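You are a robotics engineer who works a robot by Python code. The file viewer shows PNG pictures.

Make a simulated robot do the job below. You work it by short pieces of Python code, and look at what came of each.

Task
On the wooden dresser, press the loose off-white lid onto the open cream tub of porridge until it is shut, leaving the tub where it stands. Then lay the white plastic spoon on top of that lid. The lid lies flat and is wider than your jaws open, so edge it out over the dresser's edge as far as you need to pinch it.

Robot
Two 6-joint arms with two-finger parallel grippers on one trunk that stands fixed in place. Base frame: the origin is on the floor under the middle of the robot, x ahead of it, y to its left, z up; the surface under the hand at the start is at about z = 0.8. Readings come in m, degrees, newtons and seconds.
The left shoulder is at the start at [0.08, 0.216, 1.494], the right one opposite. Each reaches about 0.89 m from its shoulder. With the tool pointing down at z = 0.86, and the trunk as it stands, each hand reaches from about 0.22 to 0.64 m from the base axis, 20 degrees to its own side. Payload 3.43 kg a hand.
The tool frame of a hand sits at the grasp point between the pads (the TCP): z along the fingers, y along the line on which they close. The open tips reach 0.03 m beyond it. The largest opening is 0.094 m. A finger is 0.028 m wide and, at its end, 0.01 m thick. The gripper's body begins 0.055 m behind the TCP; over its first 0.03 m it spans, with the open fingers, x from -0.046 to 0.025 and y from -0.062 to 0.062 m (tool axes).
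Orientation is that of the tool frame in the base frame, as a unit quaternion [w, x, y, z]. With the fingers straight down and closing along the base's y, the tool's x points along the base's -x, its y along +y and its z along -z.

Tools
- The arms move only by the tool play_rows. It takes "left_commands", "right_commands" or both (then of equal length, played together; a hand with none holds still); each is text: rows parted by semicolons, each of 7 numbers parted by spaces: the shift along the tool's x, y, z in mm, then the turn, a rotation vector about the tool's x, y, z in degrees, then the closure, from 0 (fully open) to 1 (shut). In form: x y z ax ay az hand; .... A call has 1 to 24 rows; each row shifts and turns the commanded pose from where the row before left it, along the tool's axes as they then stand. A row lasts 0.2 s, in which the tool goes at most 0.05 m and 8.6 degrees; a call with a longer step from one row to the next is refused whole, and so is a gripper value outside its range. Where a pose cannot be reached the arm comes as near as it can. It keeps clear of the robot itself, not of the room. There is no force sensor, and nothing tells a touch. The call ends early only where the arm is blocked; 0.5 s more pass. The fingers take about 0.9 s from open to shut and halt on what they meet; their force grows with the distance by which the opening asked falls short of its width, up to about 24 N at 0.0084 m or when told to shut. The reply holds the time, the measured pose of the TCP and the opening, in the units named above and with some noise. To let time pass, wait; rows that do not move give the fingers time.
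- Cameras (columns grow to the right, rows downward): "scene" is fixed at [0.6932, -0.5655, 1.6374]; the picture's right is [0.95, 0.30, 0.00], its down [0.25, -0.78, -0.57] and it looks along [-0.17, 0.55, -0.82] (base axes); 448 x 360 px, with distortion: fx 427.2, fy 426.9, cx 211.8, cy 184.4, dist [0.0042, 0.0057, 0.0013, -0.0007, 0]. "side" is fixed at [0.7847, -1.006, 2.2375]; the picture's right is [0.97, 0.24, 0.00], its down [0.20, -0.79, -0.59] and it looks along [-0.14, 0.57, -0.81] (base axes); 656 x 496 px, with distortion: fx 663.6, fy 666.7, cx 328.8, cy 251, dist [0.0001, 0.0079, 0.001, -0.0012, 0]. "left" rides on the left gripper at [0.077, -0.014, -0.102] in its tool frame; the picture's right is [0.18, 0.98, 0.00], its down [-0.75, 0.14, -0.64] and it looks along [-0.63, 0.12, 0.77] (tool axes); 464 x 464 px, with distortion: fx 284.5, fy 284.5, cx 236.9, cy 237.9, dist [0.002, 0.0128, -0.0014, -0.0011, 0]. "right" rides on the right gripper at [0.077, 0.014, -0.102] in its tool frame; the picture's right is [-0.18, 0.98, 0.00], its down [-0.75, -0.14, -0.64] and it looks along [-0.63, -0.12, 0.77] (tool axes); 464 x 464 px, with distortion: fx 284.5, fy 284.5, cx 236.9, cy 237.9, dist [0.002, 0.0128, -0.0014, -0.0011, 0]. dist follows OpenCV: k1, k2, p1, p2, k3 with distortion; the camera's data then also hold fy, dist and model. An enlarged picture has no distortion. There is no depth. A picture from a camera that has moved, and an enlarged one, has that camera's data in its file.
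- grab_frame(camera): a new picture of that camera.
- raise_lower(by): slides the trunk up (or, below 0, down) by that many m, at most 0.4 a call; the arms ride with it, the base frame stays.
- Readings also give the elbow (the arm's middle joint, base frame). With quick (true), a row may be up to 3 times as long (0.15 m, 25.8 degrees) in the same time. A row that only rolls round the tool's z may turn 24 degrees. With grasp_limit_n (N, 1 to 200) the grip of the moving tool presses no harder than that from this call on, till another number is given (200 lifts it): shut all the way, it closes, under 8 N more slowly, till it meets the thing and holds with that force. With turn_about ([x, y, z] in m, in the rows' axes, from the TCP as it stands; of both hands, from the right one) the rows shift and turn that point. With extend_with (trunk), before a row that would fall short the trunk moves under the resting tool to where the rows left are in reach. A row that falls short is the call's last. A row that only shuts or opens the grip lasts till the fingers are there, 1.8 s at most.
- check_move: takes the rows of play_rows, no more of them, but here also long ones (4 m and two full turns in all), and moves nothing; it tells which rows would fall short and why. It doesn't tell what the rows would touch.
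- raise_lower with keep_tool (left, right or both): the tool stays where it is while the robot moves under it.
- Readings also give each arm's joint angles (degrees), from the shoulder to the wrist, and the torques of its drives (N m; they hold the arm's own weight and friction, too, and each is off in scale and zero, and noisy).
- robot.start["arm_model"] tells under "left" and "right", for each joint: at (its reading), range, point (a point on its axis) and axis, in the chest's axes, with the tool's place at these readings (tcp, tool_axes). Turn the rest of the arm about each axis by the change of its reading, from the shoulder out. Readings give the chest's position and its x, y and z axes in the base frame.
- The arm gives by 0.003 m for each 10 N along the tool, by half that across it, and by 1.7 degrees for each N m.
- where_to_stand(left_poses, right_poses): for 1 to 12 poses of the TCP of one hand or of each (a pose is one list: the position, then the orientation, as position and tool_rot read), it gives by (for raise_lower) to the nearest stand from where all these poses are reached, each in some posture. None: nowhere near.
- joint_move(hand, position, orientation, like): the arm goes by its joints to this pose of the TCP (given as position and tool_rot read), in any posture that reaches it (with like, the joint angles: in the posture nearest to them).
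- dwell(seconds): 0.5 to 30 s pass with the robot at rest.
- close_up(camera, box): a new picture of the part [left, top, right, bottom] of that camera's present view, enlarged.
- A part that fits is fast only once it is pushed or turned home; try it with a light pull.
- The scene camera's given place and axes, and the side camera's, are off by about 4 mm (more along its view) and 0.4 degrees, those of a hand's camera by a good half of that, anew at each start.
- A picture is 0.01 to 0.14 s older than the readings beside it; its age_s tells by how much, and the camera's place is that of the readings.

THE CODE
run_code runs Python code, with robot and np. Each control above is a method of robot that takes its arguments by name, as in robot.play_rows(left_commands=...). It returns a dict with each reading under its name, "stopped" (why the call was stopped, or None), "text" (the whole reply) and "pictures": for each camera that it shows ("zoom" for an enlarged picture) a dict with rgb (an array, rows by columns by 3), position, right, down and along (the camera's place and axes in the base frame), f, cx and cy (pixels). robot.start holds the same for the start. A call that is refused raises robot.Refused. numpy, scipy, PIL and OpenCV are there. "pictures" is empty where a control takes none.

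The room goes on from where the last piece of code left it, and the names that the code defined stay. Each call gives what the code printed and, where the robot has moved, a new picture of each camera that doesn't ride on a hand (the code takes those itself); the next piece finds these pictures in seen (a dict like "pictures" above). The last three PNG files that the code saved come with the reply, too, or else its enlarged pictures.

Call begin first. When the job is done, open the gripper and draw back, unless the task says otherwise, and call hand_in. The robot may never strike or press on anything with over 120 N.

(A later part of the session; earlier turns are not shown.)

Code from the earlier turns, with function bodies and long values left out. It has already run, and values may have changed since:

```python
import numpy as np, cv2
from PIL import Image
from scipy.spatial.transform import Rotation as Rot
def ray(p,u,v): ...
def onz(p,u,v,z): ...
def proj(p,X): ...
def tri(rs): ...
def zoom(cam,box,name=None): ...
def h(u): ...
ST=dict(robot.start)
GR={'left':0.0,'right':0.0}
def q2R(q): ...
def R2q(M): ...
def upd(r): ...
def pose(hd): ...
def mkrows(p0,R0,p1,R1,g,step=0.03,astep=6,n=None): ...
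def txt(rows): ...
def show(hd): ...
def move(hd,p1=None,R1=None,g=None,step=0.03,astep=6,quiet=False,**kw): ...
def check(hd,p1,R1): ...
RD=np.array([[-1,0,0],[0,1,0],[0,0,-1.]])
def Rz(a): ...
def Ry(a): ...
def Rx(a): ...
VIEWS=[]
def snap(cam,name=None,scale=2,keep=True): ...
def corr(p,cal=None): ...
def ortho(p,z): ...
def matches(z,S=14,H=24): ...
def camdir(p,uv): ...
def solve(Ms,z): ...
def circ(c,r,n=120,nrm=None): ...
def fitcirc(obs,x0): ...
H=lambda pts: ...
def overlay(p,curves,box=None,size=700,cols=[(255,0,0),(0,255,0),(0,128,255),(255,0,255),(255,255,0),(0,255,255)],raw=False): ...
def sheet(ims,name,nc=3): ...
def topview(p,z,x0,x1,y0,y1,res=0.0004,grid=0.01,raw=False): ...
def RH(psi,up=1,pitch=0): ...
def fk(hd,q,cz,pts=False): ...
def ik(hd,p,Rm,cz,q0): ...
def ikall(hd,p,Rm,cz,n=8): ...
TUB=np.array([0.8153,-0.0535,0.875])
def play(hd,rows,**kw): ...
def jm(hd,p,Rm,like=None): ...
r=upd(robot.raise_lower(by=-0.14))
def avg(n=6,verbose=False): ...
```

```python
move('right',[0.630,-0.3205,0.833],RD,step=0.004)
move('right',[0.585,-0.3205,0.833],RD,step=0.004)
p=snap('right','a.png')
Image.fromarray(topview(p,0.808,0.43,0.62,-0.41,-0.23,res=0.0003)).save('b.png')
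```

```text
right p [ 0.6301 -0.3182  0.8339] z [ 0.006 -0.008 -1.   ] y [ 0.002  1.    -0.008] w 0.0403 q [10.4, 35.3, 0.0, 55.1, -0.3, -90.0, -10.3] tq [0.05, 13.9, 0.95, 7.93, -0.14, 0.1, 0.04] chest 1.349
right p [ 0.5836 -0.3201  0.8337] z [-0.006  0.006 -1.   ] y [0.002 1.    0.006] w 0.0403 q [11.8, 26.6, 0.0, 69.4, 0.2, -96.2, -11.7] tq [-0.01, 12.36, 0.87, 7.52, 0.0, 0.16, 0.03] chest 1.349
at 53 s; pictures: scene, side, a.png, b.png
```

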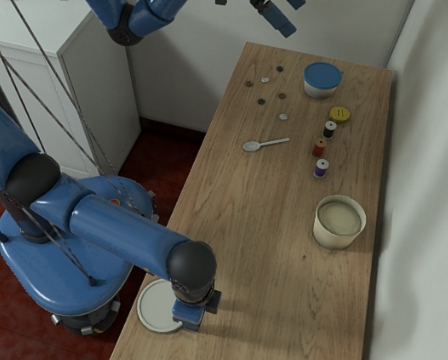

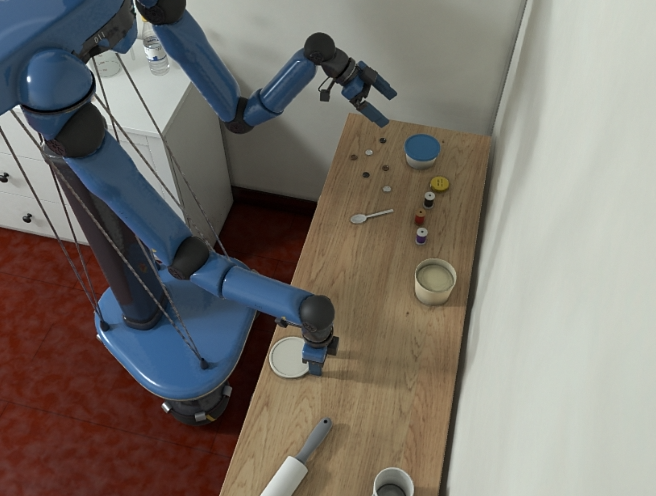

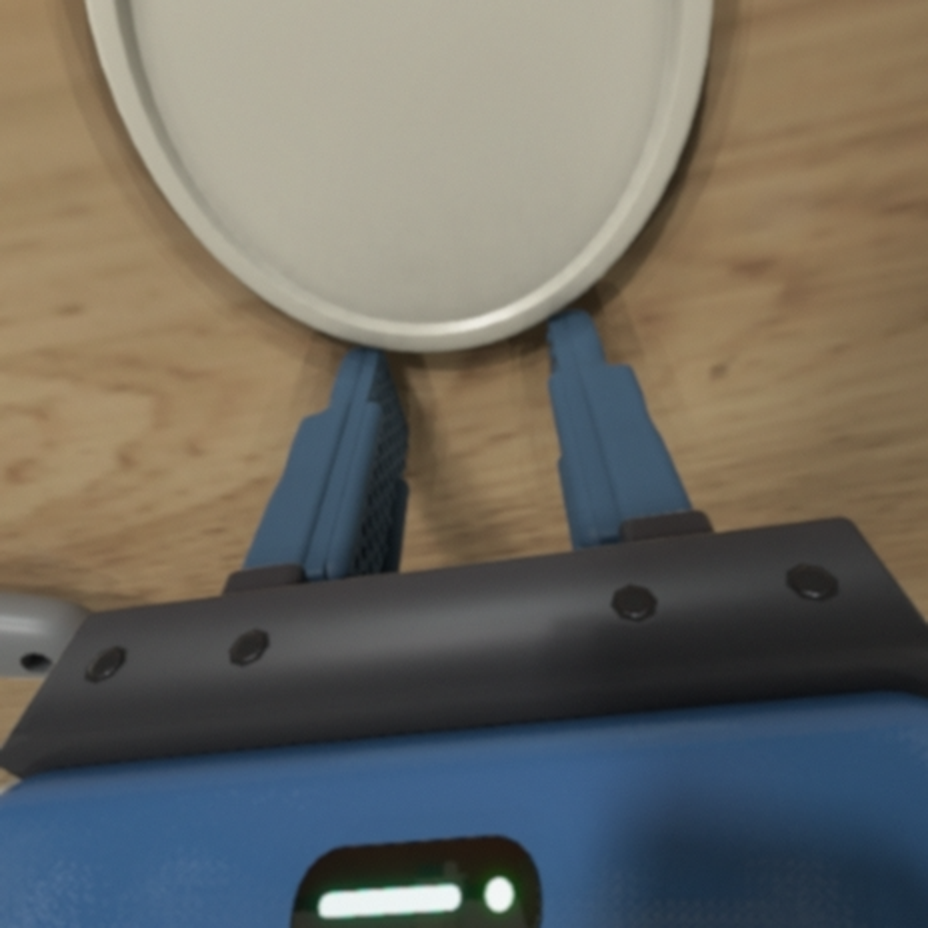

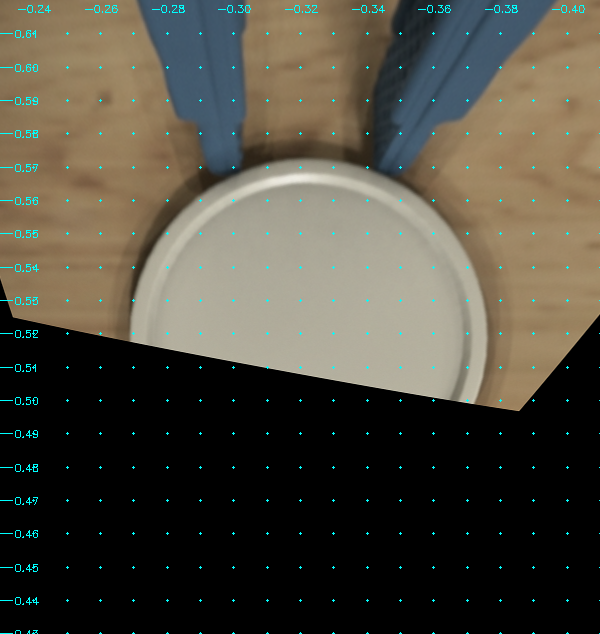

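```python
CMD={hd:pose(hd) for hd in GR}
def resync(hd): CMD[hd]=pose(hd)
def move(hd,p1=None,R1=None,g=None,step=0.03,astep=6,quiet=False,k=0.3,n=None,**kw):
    p0,R0=CMD[hd]
    p1=p0 if p1 is None else np.array(p1,float); R1=R0 if R1 is None else R1
    if g is not None: GR[hd]=g
    r=play(hd,mkrows(p0,R0,p1,R1,GR[hd],step,astep,n),**kw)
    pm,Rm=pose(hd); dr=Rot.from_matrix(R1.T@Rm).as_rotvec()
    if r['stopped'] or 'short' in r['text']: resync(hd)
    else:
        CMD[hd]=(p1+k*(pm-p1),R1@Rot.from_rotvec(k*dr).as_matrix())
        if np.linalg.norm(pm-p1)>0.004 or np.linalg.norm(dr)>0.025: print('!! off by',((pm-p1)*1000).round(1),np.degrees(dr).round(1))
    if not quiet: show(hd)
    return r
_jm=jm
def jm(hd,p,Rm,like=None):
    r=_jm(hd,p,Rm,like); resync(hd); return r
def trunk(by,**kw):
    r=upd(robot.raise_lower(by=by,**kw)); print(r['stopped']); resync('left');resync('right'); show('left');show('right')
move('right',[0.547,-0.3205,0.833],RD,step=0.003)
move('right',[0.562,-0.3205,0.834],RD,step=0.005)
move('right',[0.562,-0.3205,0.90],RD,step=0.02)
move('right',[0.50,-0.3205,0.95],Ry(-10)@RD,step=0.02)
p=snap('right','a.png')
Image.fromarray(topview(p,0.808,0.40,0.59,-0.41,-0.23,res=0.0003)).save('b.png')
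```

```text
right p [ 0.5478 -0.3219  0.8314] z [-0.002 -0.002 -1.   ] y [ 0.002  1.    -0.002] w 0.0403 q [12.6, 20.2, 0.0, 79.3, -0.2, -99.5, -12.5] tq [0.63, 11.1, 1.2, 7.55, 0.0, 0.11, 0.02] chest 1.349
right p [ 0.562  -0.3202  0.8337] z [-0.002 -0.002 -1.   ] y [ 0.002  1.    -0.002] w 0.0403 q [12.2, 22.6, 0.0, 75.8, -0.2, -98.4, -12.1] tq [-0.41, 10.98, 1.05, 8.15, 0.05, 0.06, 0.04] chest 1.349
right p [ 0.5617 -0.3201  0.8984] z [ 0.004 -0.004 -1.   ] y [-0.002  1.    -0.004] w 0.0403 q [12.2, 23.8, 0.0, 85.8, -0.2, -109.4, -12.5] tq [0.12, 12.01, 1.11, 7.26, -0.02, 0.05, 0.0] chest 1.349
right p [ 0.4978 -0.3192  0.9508] z [ 0.175  0.002 -0.985] y [-0.004  1.     0.002] w 0.0403 q [15.2, 12.4, 0.0, 112.1, 3.1, -114.8, -13.9] tq [0.63, 8.99, 1.2, 6.83, 0.06, 0.29, -0.05] chest 1.3488
at 59 s; pictures: scene, side, a.png, b.png
```

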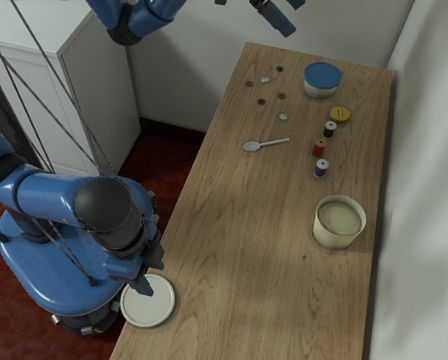

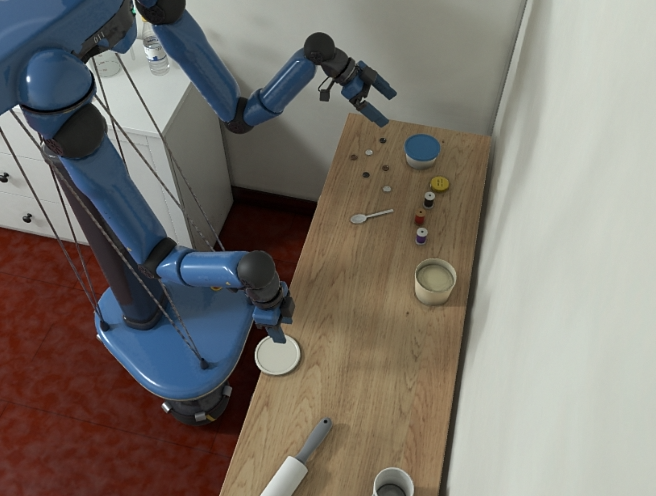

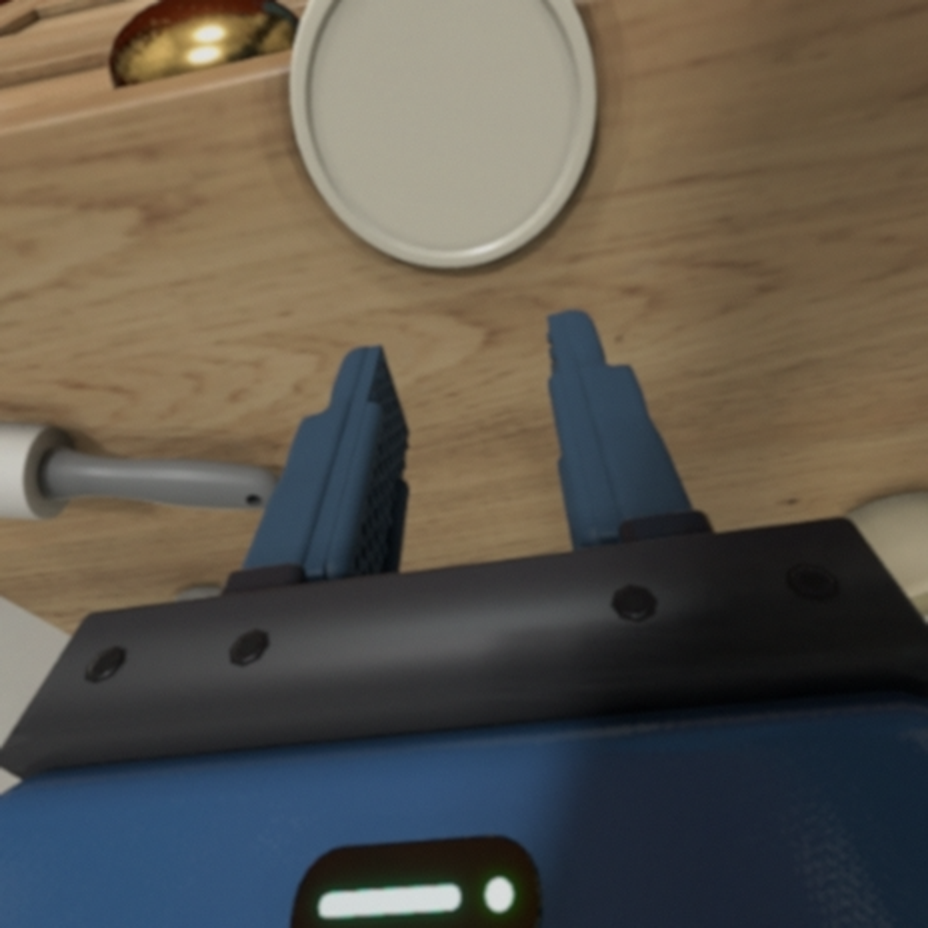

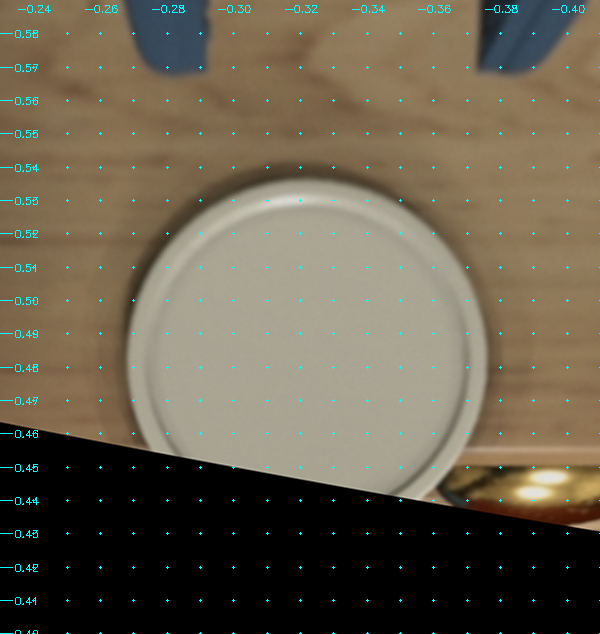

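```python
LID=np.array([0.4825,-0.322,0.804])
def U(psi): return np.array([np.cos(np.radians(psi)),np.sin(np.radians(psi)),0])
cz=1.28
q=[2,-30,0,96,39,30,55]
PS=-20
way=[(LID-U(PS)*0.13+[0,0,0.12],PS),(LID-U(PS)*0.13,PS),(LID-U(PS)*0.074,PS),(LID-U(PS)*0.074+[0,0,0.06],PS),(np.array([0.45,-0.29,0.93]),-25),(np.array([0.55,-0.20,0.93]),-18),(np.array([0.65,-0.10,0.93]),-12),(TUB-U(-10)*0.08+[0,0,0.05],-10),(TUB-U(-10)*0.08+[0,0,0.004],-10)]
for p,ps in way:
    q,e=ik('right',p,RH(ps),cz,q); P=fk('right',q,cz,True)[2]
    print(p.round(3),ps,q.round(0),round(e,2),'elbow',P[3].round(2),'wrist',P[5].round(2))
q0=np.array(ST['right_joint angles'])
q1,e=ik('right',LID-U(PS)*0.12+[0,0,0.10],RH(PS),1.349,[2,-30,0,96,39,30,55]); print(q1,e)
for s in np.linspace(0,1,9):
    T,RR=fk('right',q0+(q1-q0)*s,1.349); print(round(s,2),T.round(3),(T+RR[:,2]*0.03).round(3),(T+RR@[0.077,0.014,-0.102]).round(3))
```

```text
[ 0.36  -0.278  0.924] -20 [ -5. -44.   0. 128.  78.  26.  13.] 0.0 elbow [-0.14 -0.24  0.99] wrist [ 0.17 -0.21  0.92]
[ 0.36  -0.278  0.804] -20 [ -5. -37.   0. 103.  49.  34.  46.] 0.0 elbow [-0.11 -0.23  0.97] wrist [ 0.17 -0.21  0.8 ]
[ 0.413 -0.297  0.804] -20 [  4. -29.   0. 100.  39.  25.  53.] 0.0 elbow [-0.07 -0.2   0.95] wrist [ 0.22 -0.23  0.8 ]
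[ 0.413 -0.297  0.864] -20 [  4. -33.   0. 113.  58.  18.  33.] 0.0 elbow [-0.08 -0.2   0.96] wrist [ 0.22 -0.23  0.86]
[ 0.45 -0.29  0.93] -25 [ -4. -28.   0. 122.  98.  29.  -9.] 0.0 elbow [-0.05 -0.22  0.94] wrist [ 0.26 -0.2   0.93]
[ 0.55 -0.2   0.93] -18 [-16. -11.   0. 110. 103.  35. -16.] 0.0 elbow [ 0.05 -0.22  0.92] wrist [ 0.36 -0.14  0.93]
[ 0.65 -0.1   0.93] -12 [-23.   7.   0.  90. 100.  36. -13.] 0.0 elbow [ 0.16 -0.18  0.93] wrist [ 0.45 -0.06  0.93]
[ 0.737 -0.04   0.925] -10 [-25.  25.   0.  65.  89.  35.   1.] 0.0 elbow [ 0.25 -0.14  0.97] wrist [ 0.53 -0.    0.92]
[ 0.737 -0.04   0.879] -10 [-25.  27.   0.  53.  75.  36.  18.] 0.0 elbow [ 0.26 -0.13  0.97] wrist [ 0.53 -0.    0.88]
[ -2.83768799 -37.62306565   0.         109.15845007  53.07475077
  29.05145407  40.68745479] 7.169246540199891e-13
0.0 [ 0.498 -0.319  0.951] [ 0.504 -0.319  0.921] [ 0.405 -0.306  1.038]
0.12 [ 0.522 -0.283  0.92 ] [ 0.533 -0.281  0.892] [ 0.412 -0.272  0.986]
0.25 [ 0.535 -0.246  0.901] [ 0.552 -0.242  0.877] [ 0.415 -0.234  0.947]
0.38 [ 0.536 -0.216  0.894] [ 0.558 -0.209  0.874] [ 0.412 -0.196  0.92 ]
0.5 [ 0.527 -0.198  0.894] [ 0.552 -0.191  0.88 ] [ 0.403 -0.165  0.907]
0.62 [ 0.506 -0.196  0.899] [ 0.534 -0.191  0.889] [ 0.388 -0.145  0.903]
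0.75 [ 0.474 -0.211  0.903] [ 0.503 -0.21   0.897] [ 0.367 -0.14   0.906]
0.88 [ 0.429 -0.241  0.904] [ 0.458 -0.245  0.902] [ 0.338 -0.15   0.912]
1.0 [ 0.37  -0.281  0.904] [ 0.398 -0.291  0.904] [ 0.3   -0.174  0.918]
at 59 s; pictures: none, as the robot has not moved
```

```python
move('right',[0.52,-0.32,1.02],Ry(-35)@RD)
pp=LID-U(PS)*0.115+[0,0,0.15]
q1,e=ik('right',pp,RH(PS),1.349,[2,-30,0,96,39,30,55]); print(q1,e)
jm('right',pp,RH(PS),q1)
trunk(-0.06)
print(check('right',LID-U(PS)*0.115,RH(PS)))
p=snap('right','a.png')
```

```text
right p [ 0.5204 -0.3223  1.0189] z [ 0.576  0.003 -0.817] y [-0.004  1.     0.001] w 0.0403 q [18.3, 7.5, 0.0, 126.2, 10.8, -99.9, -13.4] tq [-0.16, 7.71, 1.07, 7.37, 0.32, 0.88, 0.04] chest 1.3483
[ -1.74678066 -39.8138604    0.         119.51115671  65.87821484
  23.95740588  26.10738629] 2.3112772286182424e-13
None
right p [ 0.3753 -0.2834  0.9529] z [ 0.941 -0.339  0.   ] y [0.    0.002 1.   ] w 0.0403 q [-1.4, -39.9, 0.0, 119.6, 65.2, 23.6, 26.7] tq [0.67, -2.55, 1.09, 8.19, -0.55, 0.76, 0.03] chest 1.3483
None
left p [0.6011 0.2593 1.0563] z [ 0.765  0.003 -0.643] y [0.    1.    0.004] w 0.0942 q [6.7, 18.1, 0.0, 125.5, 5.1, -93.9, -4.2] tq [-0.94, 13.17, -0.33, 4.6, 0.11, 0.91, 0.04] chest 1.2893
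right p [ 0.3744 -0.2826  0.8942] z [ 0.941 -0.339  0.   ] y [0.    0.002 1.   ] w 0.0403 q [-1.6, -39.9, 0.0, 119.7, 65.7, 23.7, 26.1] tq [-0.69, -1.98, 1.21, 8.26, -0.61, 0.75, 0.06] chest 1.2893
every row is in reach
at 65 s; pictures: scene, side, a.png
```

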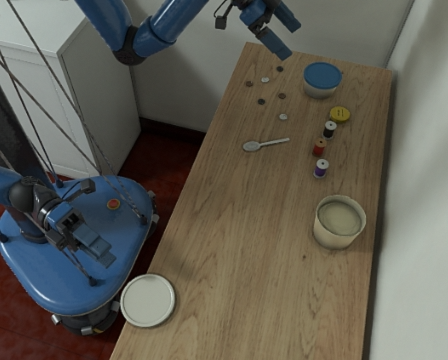

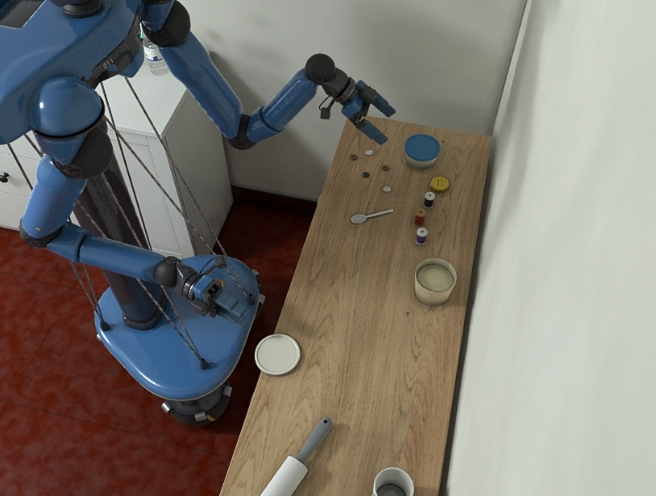

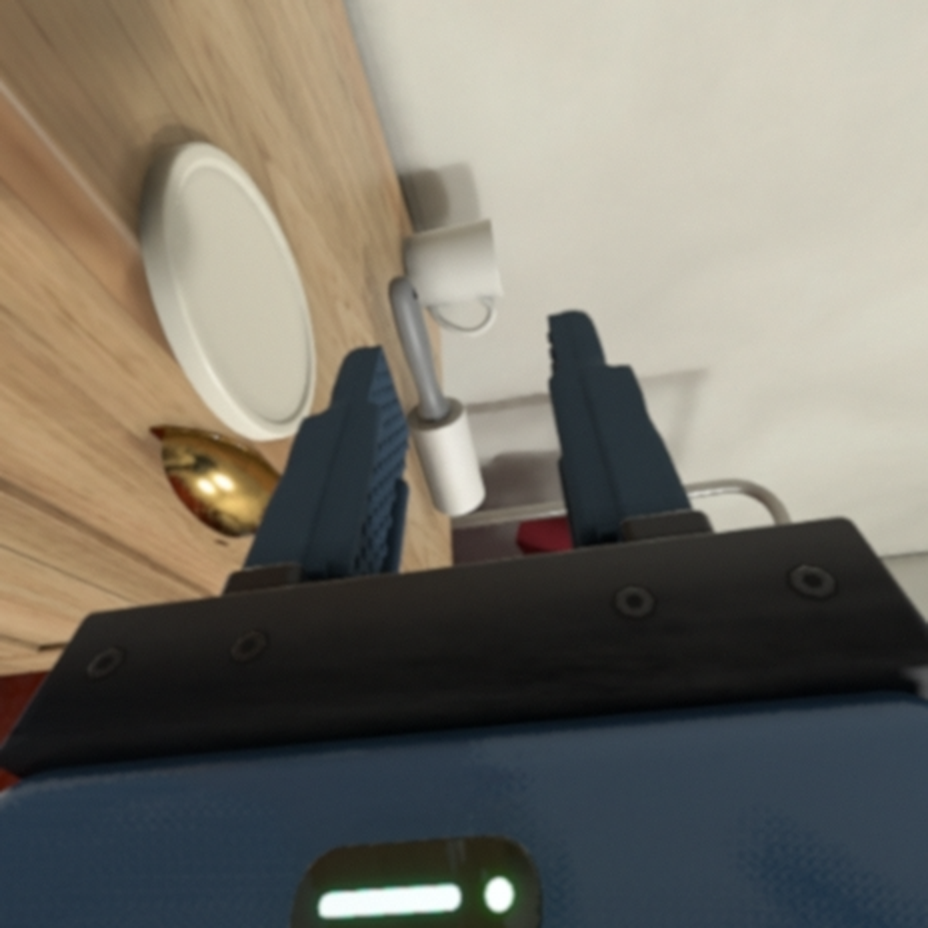

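```python
def rotimg(im): return np.ascontiguousarray(np.rot90(im,1))
move('right',LID-U(PS)*0.115+[0,0,-0.045],RH(PS),step=0.02)
pu=snap('right'); zu=zoom('right',[220,60,360,240]); zu['cam']='right'
move('right',LID-U(PS)*0.115+[0,0,-0.012],RH(PS),step=0.02)
pl=snap('right'); zl=zoom('right',[170,60,330,240]); zl['cam']='right'
sheet([rotimg(cv2.resize(x['rgb'],None,fx=1.5,fy=1.5,interpolation=cv2.INTER_CUBIC)) for x in (pu,zu,pl,zl)],'a.png',2)
```

```text
right p [ 0.3751 -0.2833  0.7583] z [ 0.939 -0.344  0.   ] y [-0.002 -0.003  1.   ] w 0.0403 q [-1.6, -30.0, 0.0, 88.4, 37.2, 37.8, 59.1] tq [0.37, -1.26, 0.82, 7.46, -0.3, 1.08, 0.02] chest 1.2893
right p [ 0.3733 -0.2828  0.7919] z [ 0.939 -0.344 -0.001] y [ 0.001 -0.001  1.   ] w 0.0403 q [-1.7, -33.2, 0.0, 97.2, 42.5, 33.5, 52.8] tq [0.04, -0.93, 0.96, 7.23, -0.58, 1.15, 0.06] chest 1.2893
at 68 s; pictures: scene, side, a.png
```

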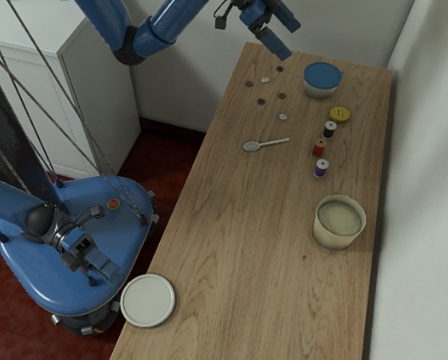

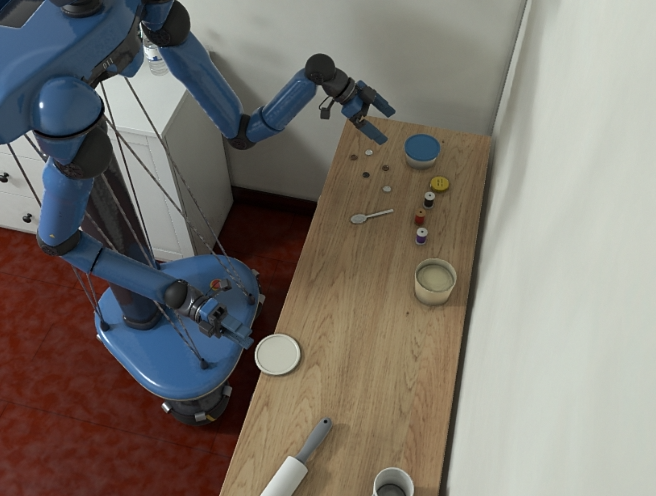

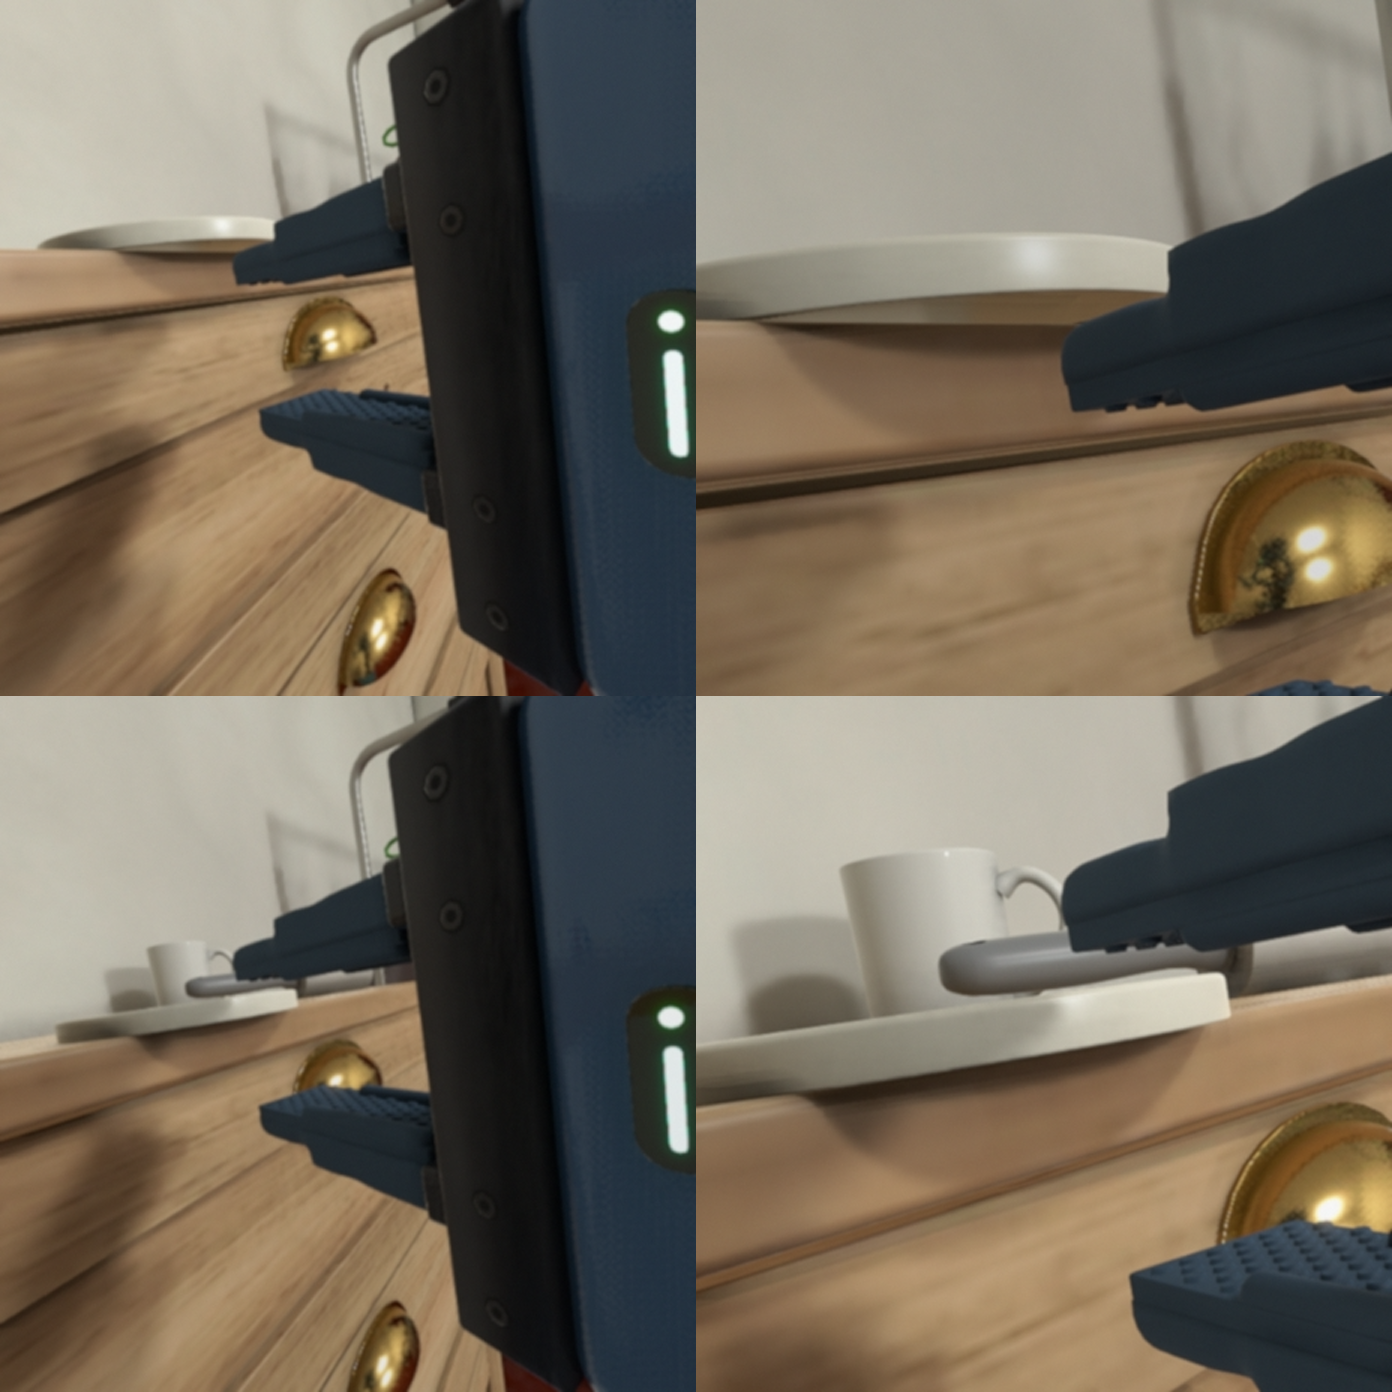

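```python
def tipmodel(hd,w=None,pz=None):
    p,Rm=pz or pose(hd); w=ST[hd+'_gripper_width'] if w is None else w
    pts=[[x,s*w/2,0.03] for s in(1,-1) for x in np.linspace(-.014,.014,5)]+[[.014,s*w/2,z] for s in(1,-1) for z in np.arange(0,0.03,0.005)]
    return p+np.array(pts)@Rm.T
cs=[circ([LID[0],LID[1],0.800],0.054,72),circ([LID[0],LID[1],0.808],0.054,72),tipmodel('right')]
a=rotimg(overlay(pl,cs,box=[160,20,320,260],size=640))
cs[2]=tipmodel('right',pz=(pu['tp'],pu['tR']))
b=rotimg(overlay(pu,cs,box=[170,20,330,260],size=640))
sheet([a,b],'a.png',1)
zs=zoom('scene',[105,262,190,338]); zs['cam']='scene'; zd=zoom('side',[235,320,315,385]); zd['cam']='side'
sheet([topview(x,0.808,0.40,0.55,-0.39,-0.25,res=0.00025) for x in (zs,zd)],'b.png',2)
```

```text
at 68 s; pictures: a.png, b.png
```

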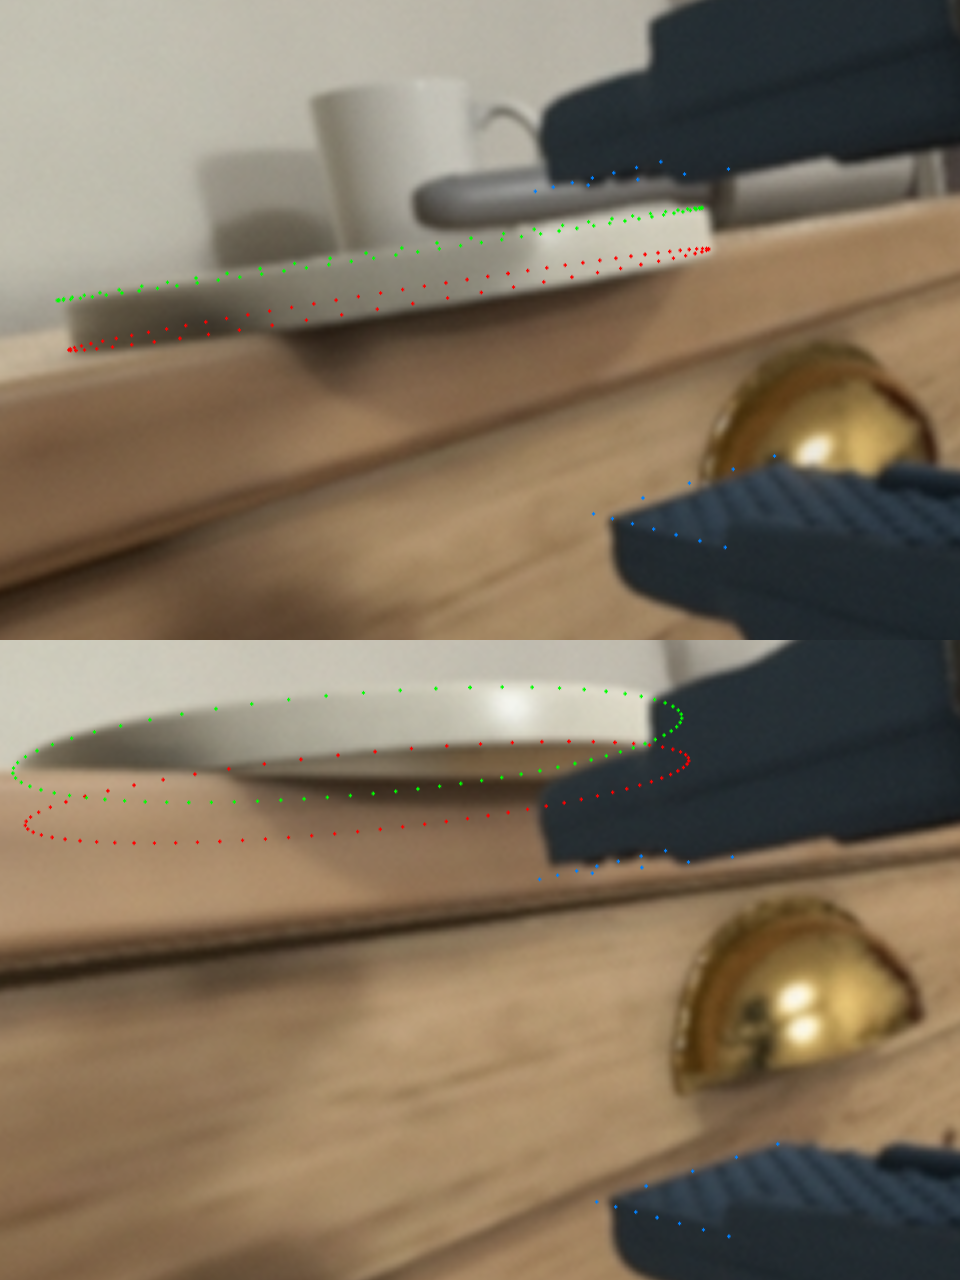

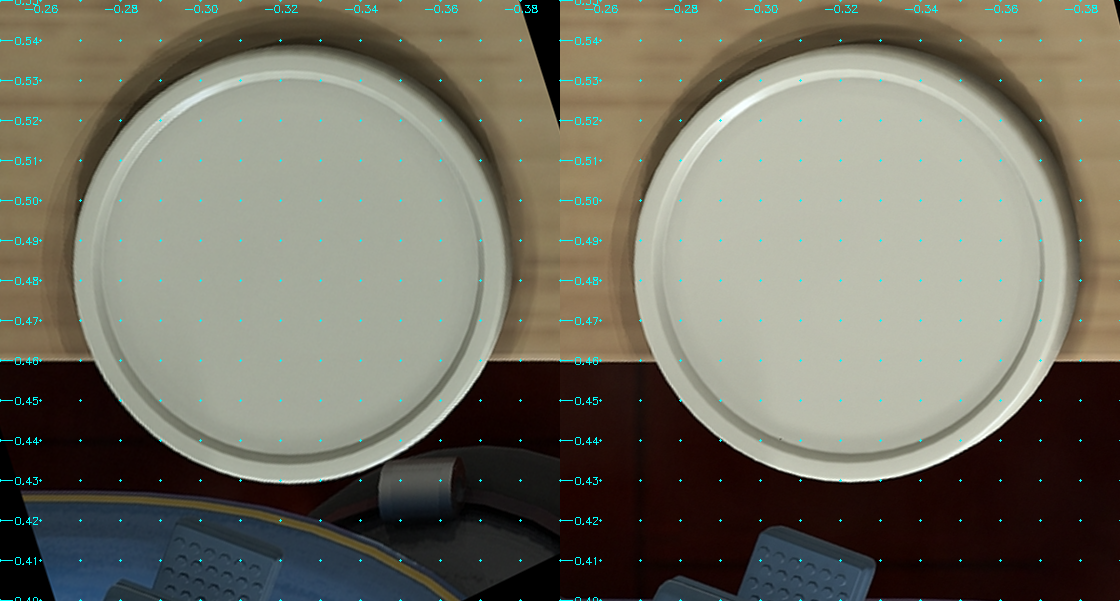

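```python
LID=np.array([0.4830,-0.322,0.8043])
move('right',LID-U(PS)*0.10,RH(PS),g=0.70,step=0.01)
move('right',LID-U(PS)*0.0745,RH(PS),step=0.005)
p=snap('right')
cs=[circ([LID[0],LID[1],0.800],0.054,72),circ([LID[0],LID[1],0.808],0.054,72),tipmodel('right')]
Image.fromarray(rotimg(overlay(p,cs,box=[160,0,320,260],size=640))).save('a.png')
zs=zoom('scene',[90,250,190,338]); zs['cam']='scene'; zd=zoom('side',[225,315,315,385]); zd['cam']='side'
sheet([topview(x,0.808,0.40,0.55,-0.39,-0.25,res=0.00025) for x in (zs,zd)],'b.png',2)
```

```text
right p [ 0.3873 -0.2875  0.8037] z [ 0.938 -0.346 -0.002] y [ 0.    -0.003  1.   ] w 0.0283 q [0.5, -32.2, 0.0, 99.3, 42.6, 29.8, 51.6] tq [-0.31, -1.54, 1.09, 7.94, -0.36, 1.1, 0.04] chest 1.2893
right p [ 0.4151 -0.2957  0.8041] z [ 0.938 -0.346  0.001] y [-0.001 -0.001  1.   ] w 0.0283 q [3.9, -28.6, 0.0, 97.5, 39.0, 26.4, 54.2] tq [0.32, -0.07, 1.45, 7.91, -0.24, 0.98, 0.05] chest 1.2893
at 70 s; pictures: scene, side, a.png, b.png
```

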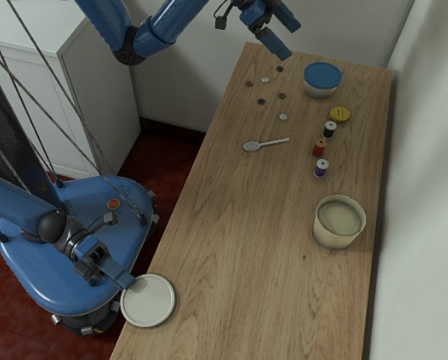

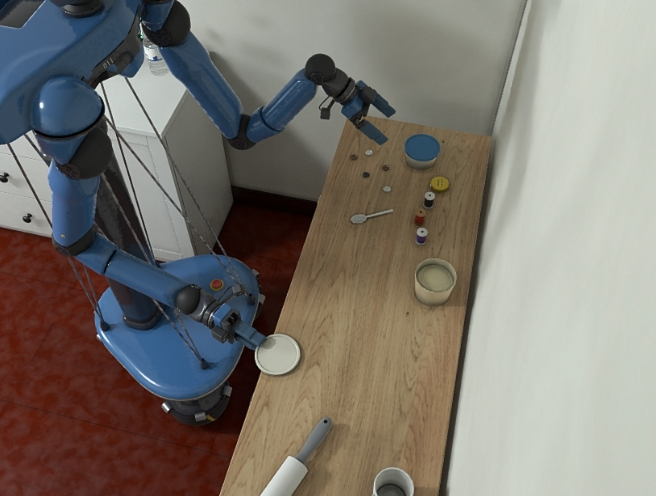

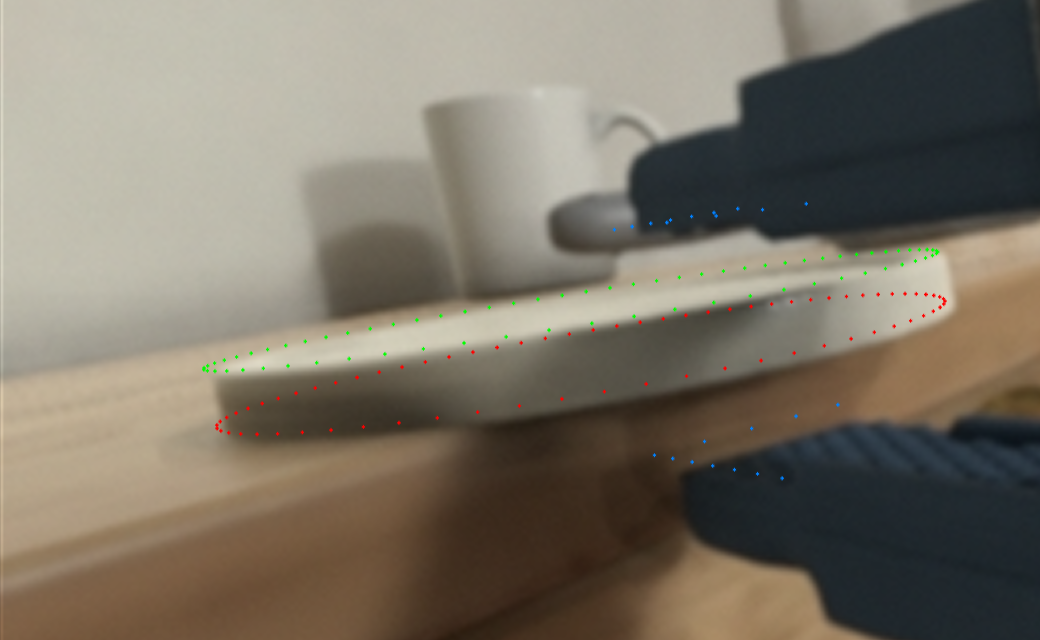

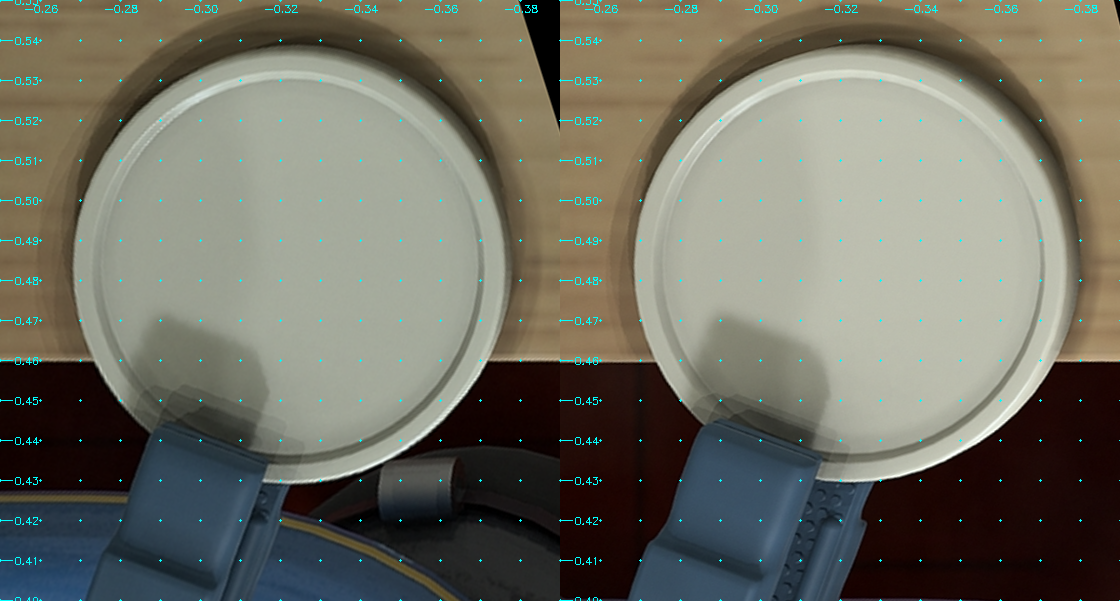

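```python
for v in VIEWS:
    if v['cam']=='right': print((v['tR'].T@(v['position']-v['tp'])*1000).round(1),(v['tR'].T@v['along']).round(3))
avg(1); show('right')
move('right',g=0.86,n=3)
move('right',g=1.0,n=4)
avg(1); show('right')
p=snap('right')
cs=[circ([LID[0],LID[1],0.800],0.054,72),circ([LID[0],LID[1],0.808],0.054,72),tipmodel('right')]
Image.fromarray(rotimg(overlay(p,cs,box=[160,0,320,260],size=640))).save('a.png')
zs=zoom('scene',[90,250,190,338]); zs['cam']='scene'; zd=zoom('side',[225,315,315,385]); zd['cam']='side'
sheet([topview(x,0.808,0.40,0.55,-0.39,-0.25,res=0.00025) for x in (zs,zd)],'b.png',2)
```

```text
[  77.5   15.3 -100.8] [-0.631 -0.12   0.767]
[  77.4   12.7 -103. ] [-0.63  -0.118  0.767]
[  76.8   11.6 -101.6] [-0.632 -0.116  0.766]
[  79.4   11.1 -101.7] [-0.631 -0.118  0.766]
[  75.8   14.2 -101.2] [-0.631 -0.119  0.766]
[  75.4   14.5 -100.8] [-0.631 -0.119  0.767]
[  76.7   14.4 -101.2] [-0.632 -0.119  0.766]
[  77.5   13.8 -103.5] [-0.63  -0.119  0.768]
[  77.5   14.3 -101.9] [-0.63  -0.121  0.767]
[  78.9   13.7 -101.7] [-0.632 -0.123  0.765]
[  78.    14.9 -101.9] [-0.631 -0.118  0.766]
[ 76.6  11.7 -99.6] [-0.634 -0.119  0.764]
[  77.1   13.2 -101.3] [-0.632 -0.118  0.766]
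[  75.7   13.1 -102.4] [-0.633 -0.119  0.765]
[  75.4   14.5 -101.1] [-0.63  -0.116  0.768]
[  75.3   14.1 -101.4] [-0.631 -0.121  0.767]
[  74.6   12.7 -102.9] [-0.629 -0.12   0.768]
right p [ 0.4149 -0.2957  0.8043] z [ 0.939 -0.343 -0.   ] y [-0.    -0.002  1.   ] w 0.0283 q [3.9, -28.6, 0.0, 97.5, 39.0, 26.3, 54.2] tq [-0.05, -0.62, 1.16, 8.14, -0.37, 1.08, 0.04] chest 1.2893
right p [ 0.4144 -0.2964  0.8046] z [ 0.939 -0.344 -0.001] y [ 0.001 -0.001  1.   ] w 0.0132 q [3.9, -28.6, 0.0, 97.7, 39.2, 26.2, 54.0] tq [0.3, 0.09, 0.81, 8.03, -0.37, 1.12, 0.1] chest 1.2893
right p [ 0.4145 -0.2963  0.8046] z [ 0.938 -0.346  0.001] y [-0.001 -0.001  1.   ] w 0.0085 q [3.9, -28.6, 0.0, 97.6, 39.1, 26.3, 54.1] tq [0.17, -0.44, 1.44, 7.55, -0.33, 0.89, 0.0] chest 1.2893
right p [ 0.4145 -0.2963  0.8046] z [ 0.938 -0.346  0.001] y [-0.001 -0.001  1.   ] w 0.0085 q [3.9, -28.6, 0.0, 97.6, 39.1, 26.3, 54.1] tq [0.11, -0.53, 0.81, 7.35, -0.31, 0.86, 0.05] chest 1.2893
at 74 s; pictures: scene, side, a.png, b.png
```

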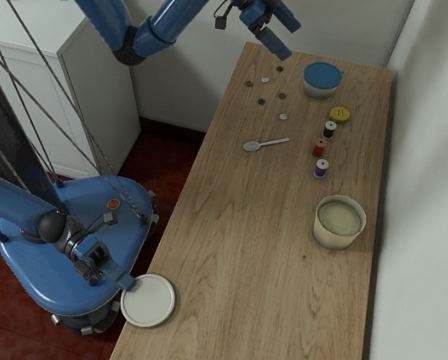

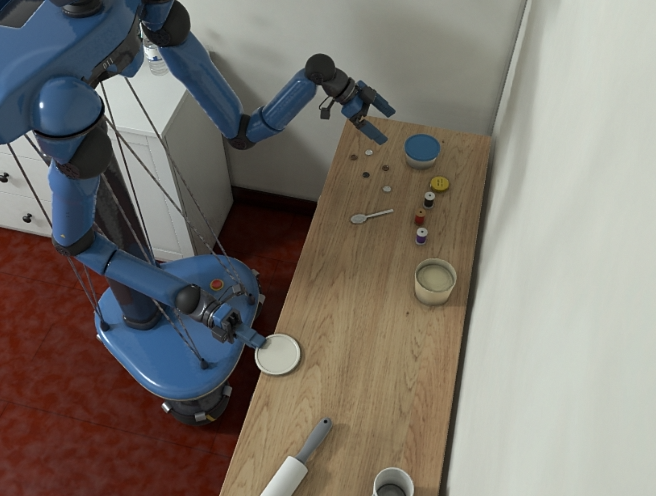

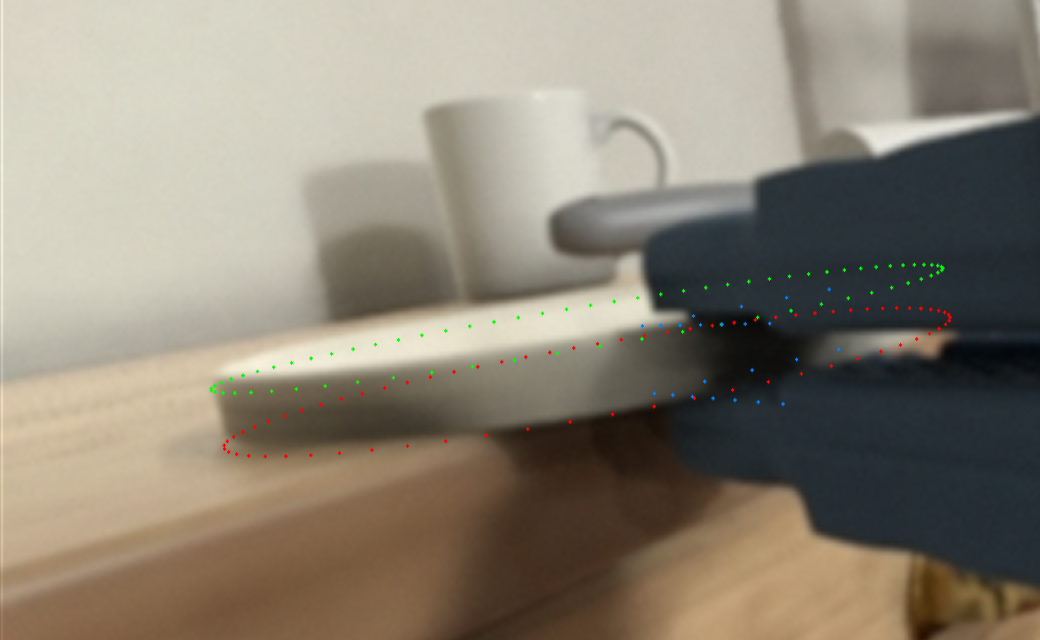

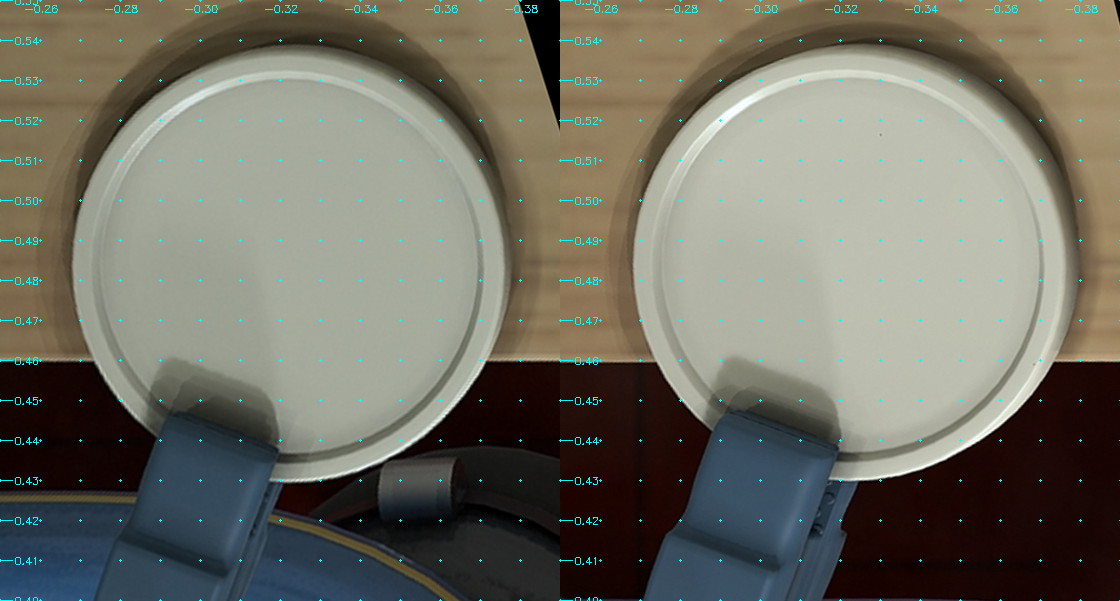

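```python
pg=p
move('right',CMD['right'][0]+[0,0,0.04],step=0.008)
avg(2); show('right')
p=snap('right')
sheet([rotimg(overlay(x,[circ(LID,0.001,3)],box=[160,0,320,260],size=640)) for x in (pg,p)],'a.png',1)
```

```text
right p [ 0.4146 -0.2964  0.8456] z [ 0.939 -0.344 -0.003] y [ 0.002 -0.003  1.   ] w 0.0085 q [4.1, -31.3, 0.0, 107.0, 49.4, 21.3, 42.7] tq [-0.06, -0.74, 1.38, 8.83, -0.32, 1.01, 0.02] chest 1.2893
right p [ 0.4146 -0.2964  0.8456] z [ 0.939 -0.344 -0.003] y [ 0.002 -0.003  1.   ] w 0.0085 q [4.1, -31.3, 0.0, 106.9, 49.4, 21.4, 42.8] tq [0.3, -0.42, 0.74, 8.25, -0.37, 0.96, 0.05] chest 1.2893
at 77 s; pictures: scene, side, a.png
```

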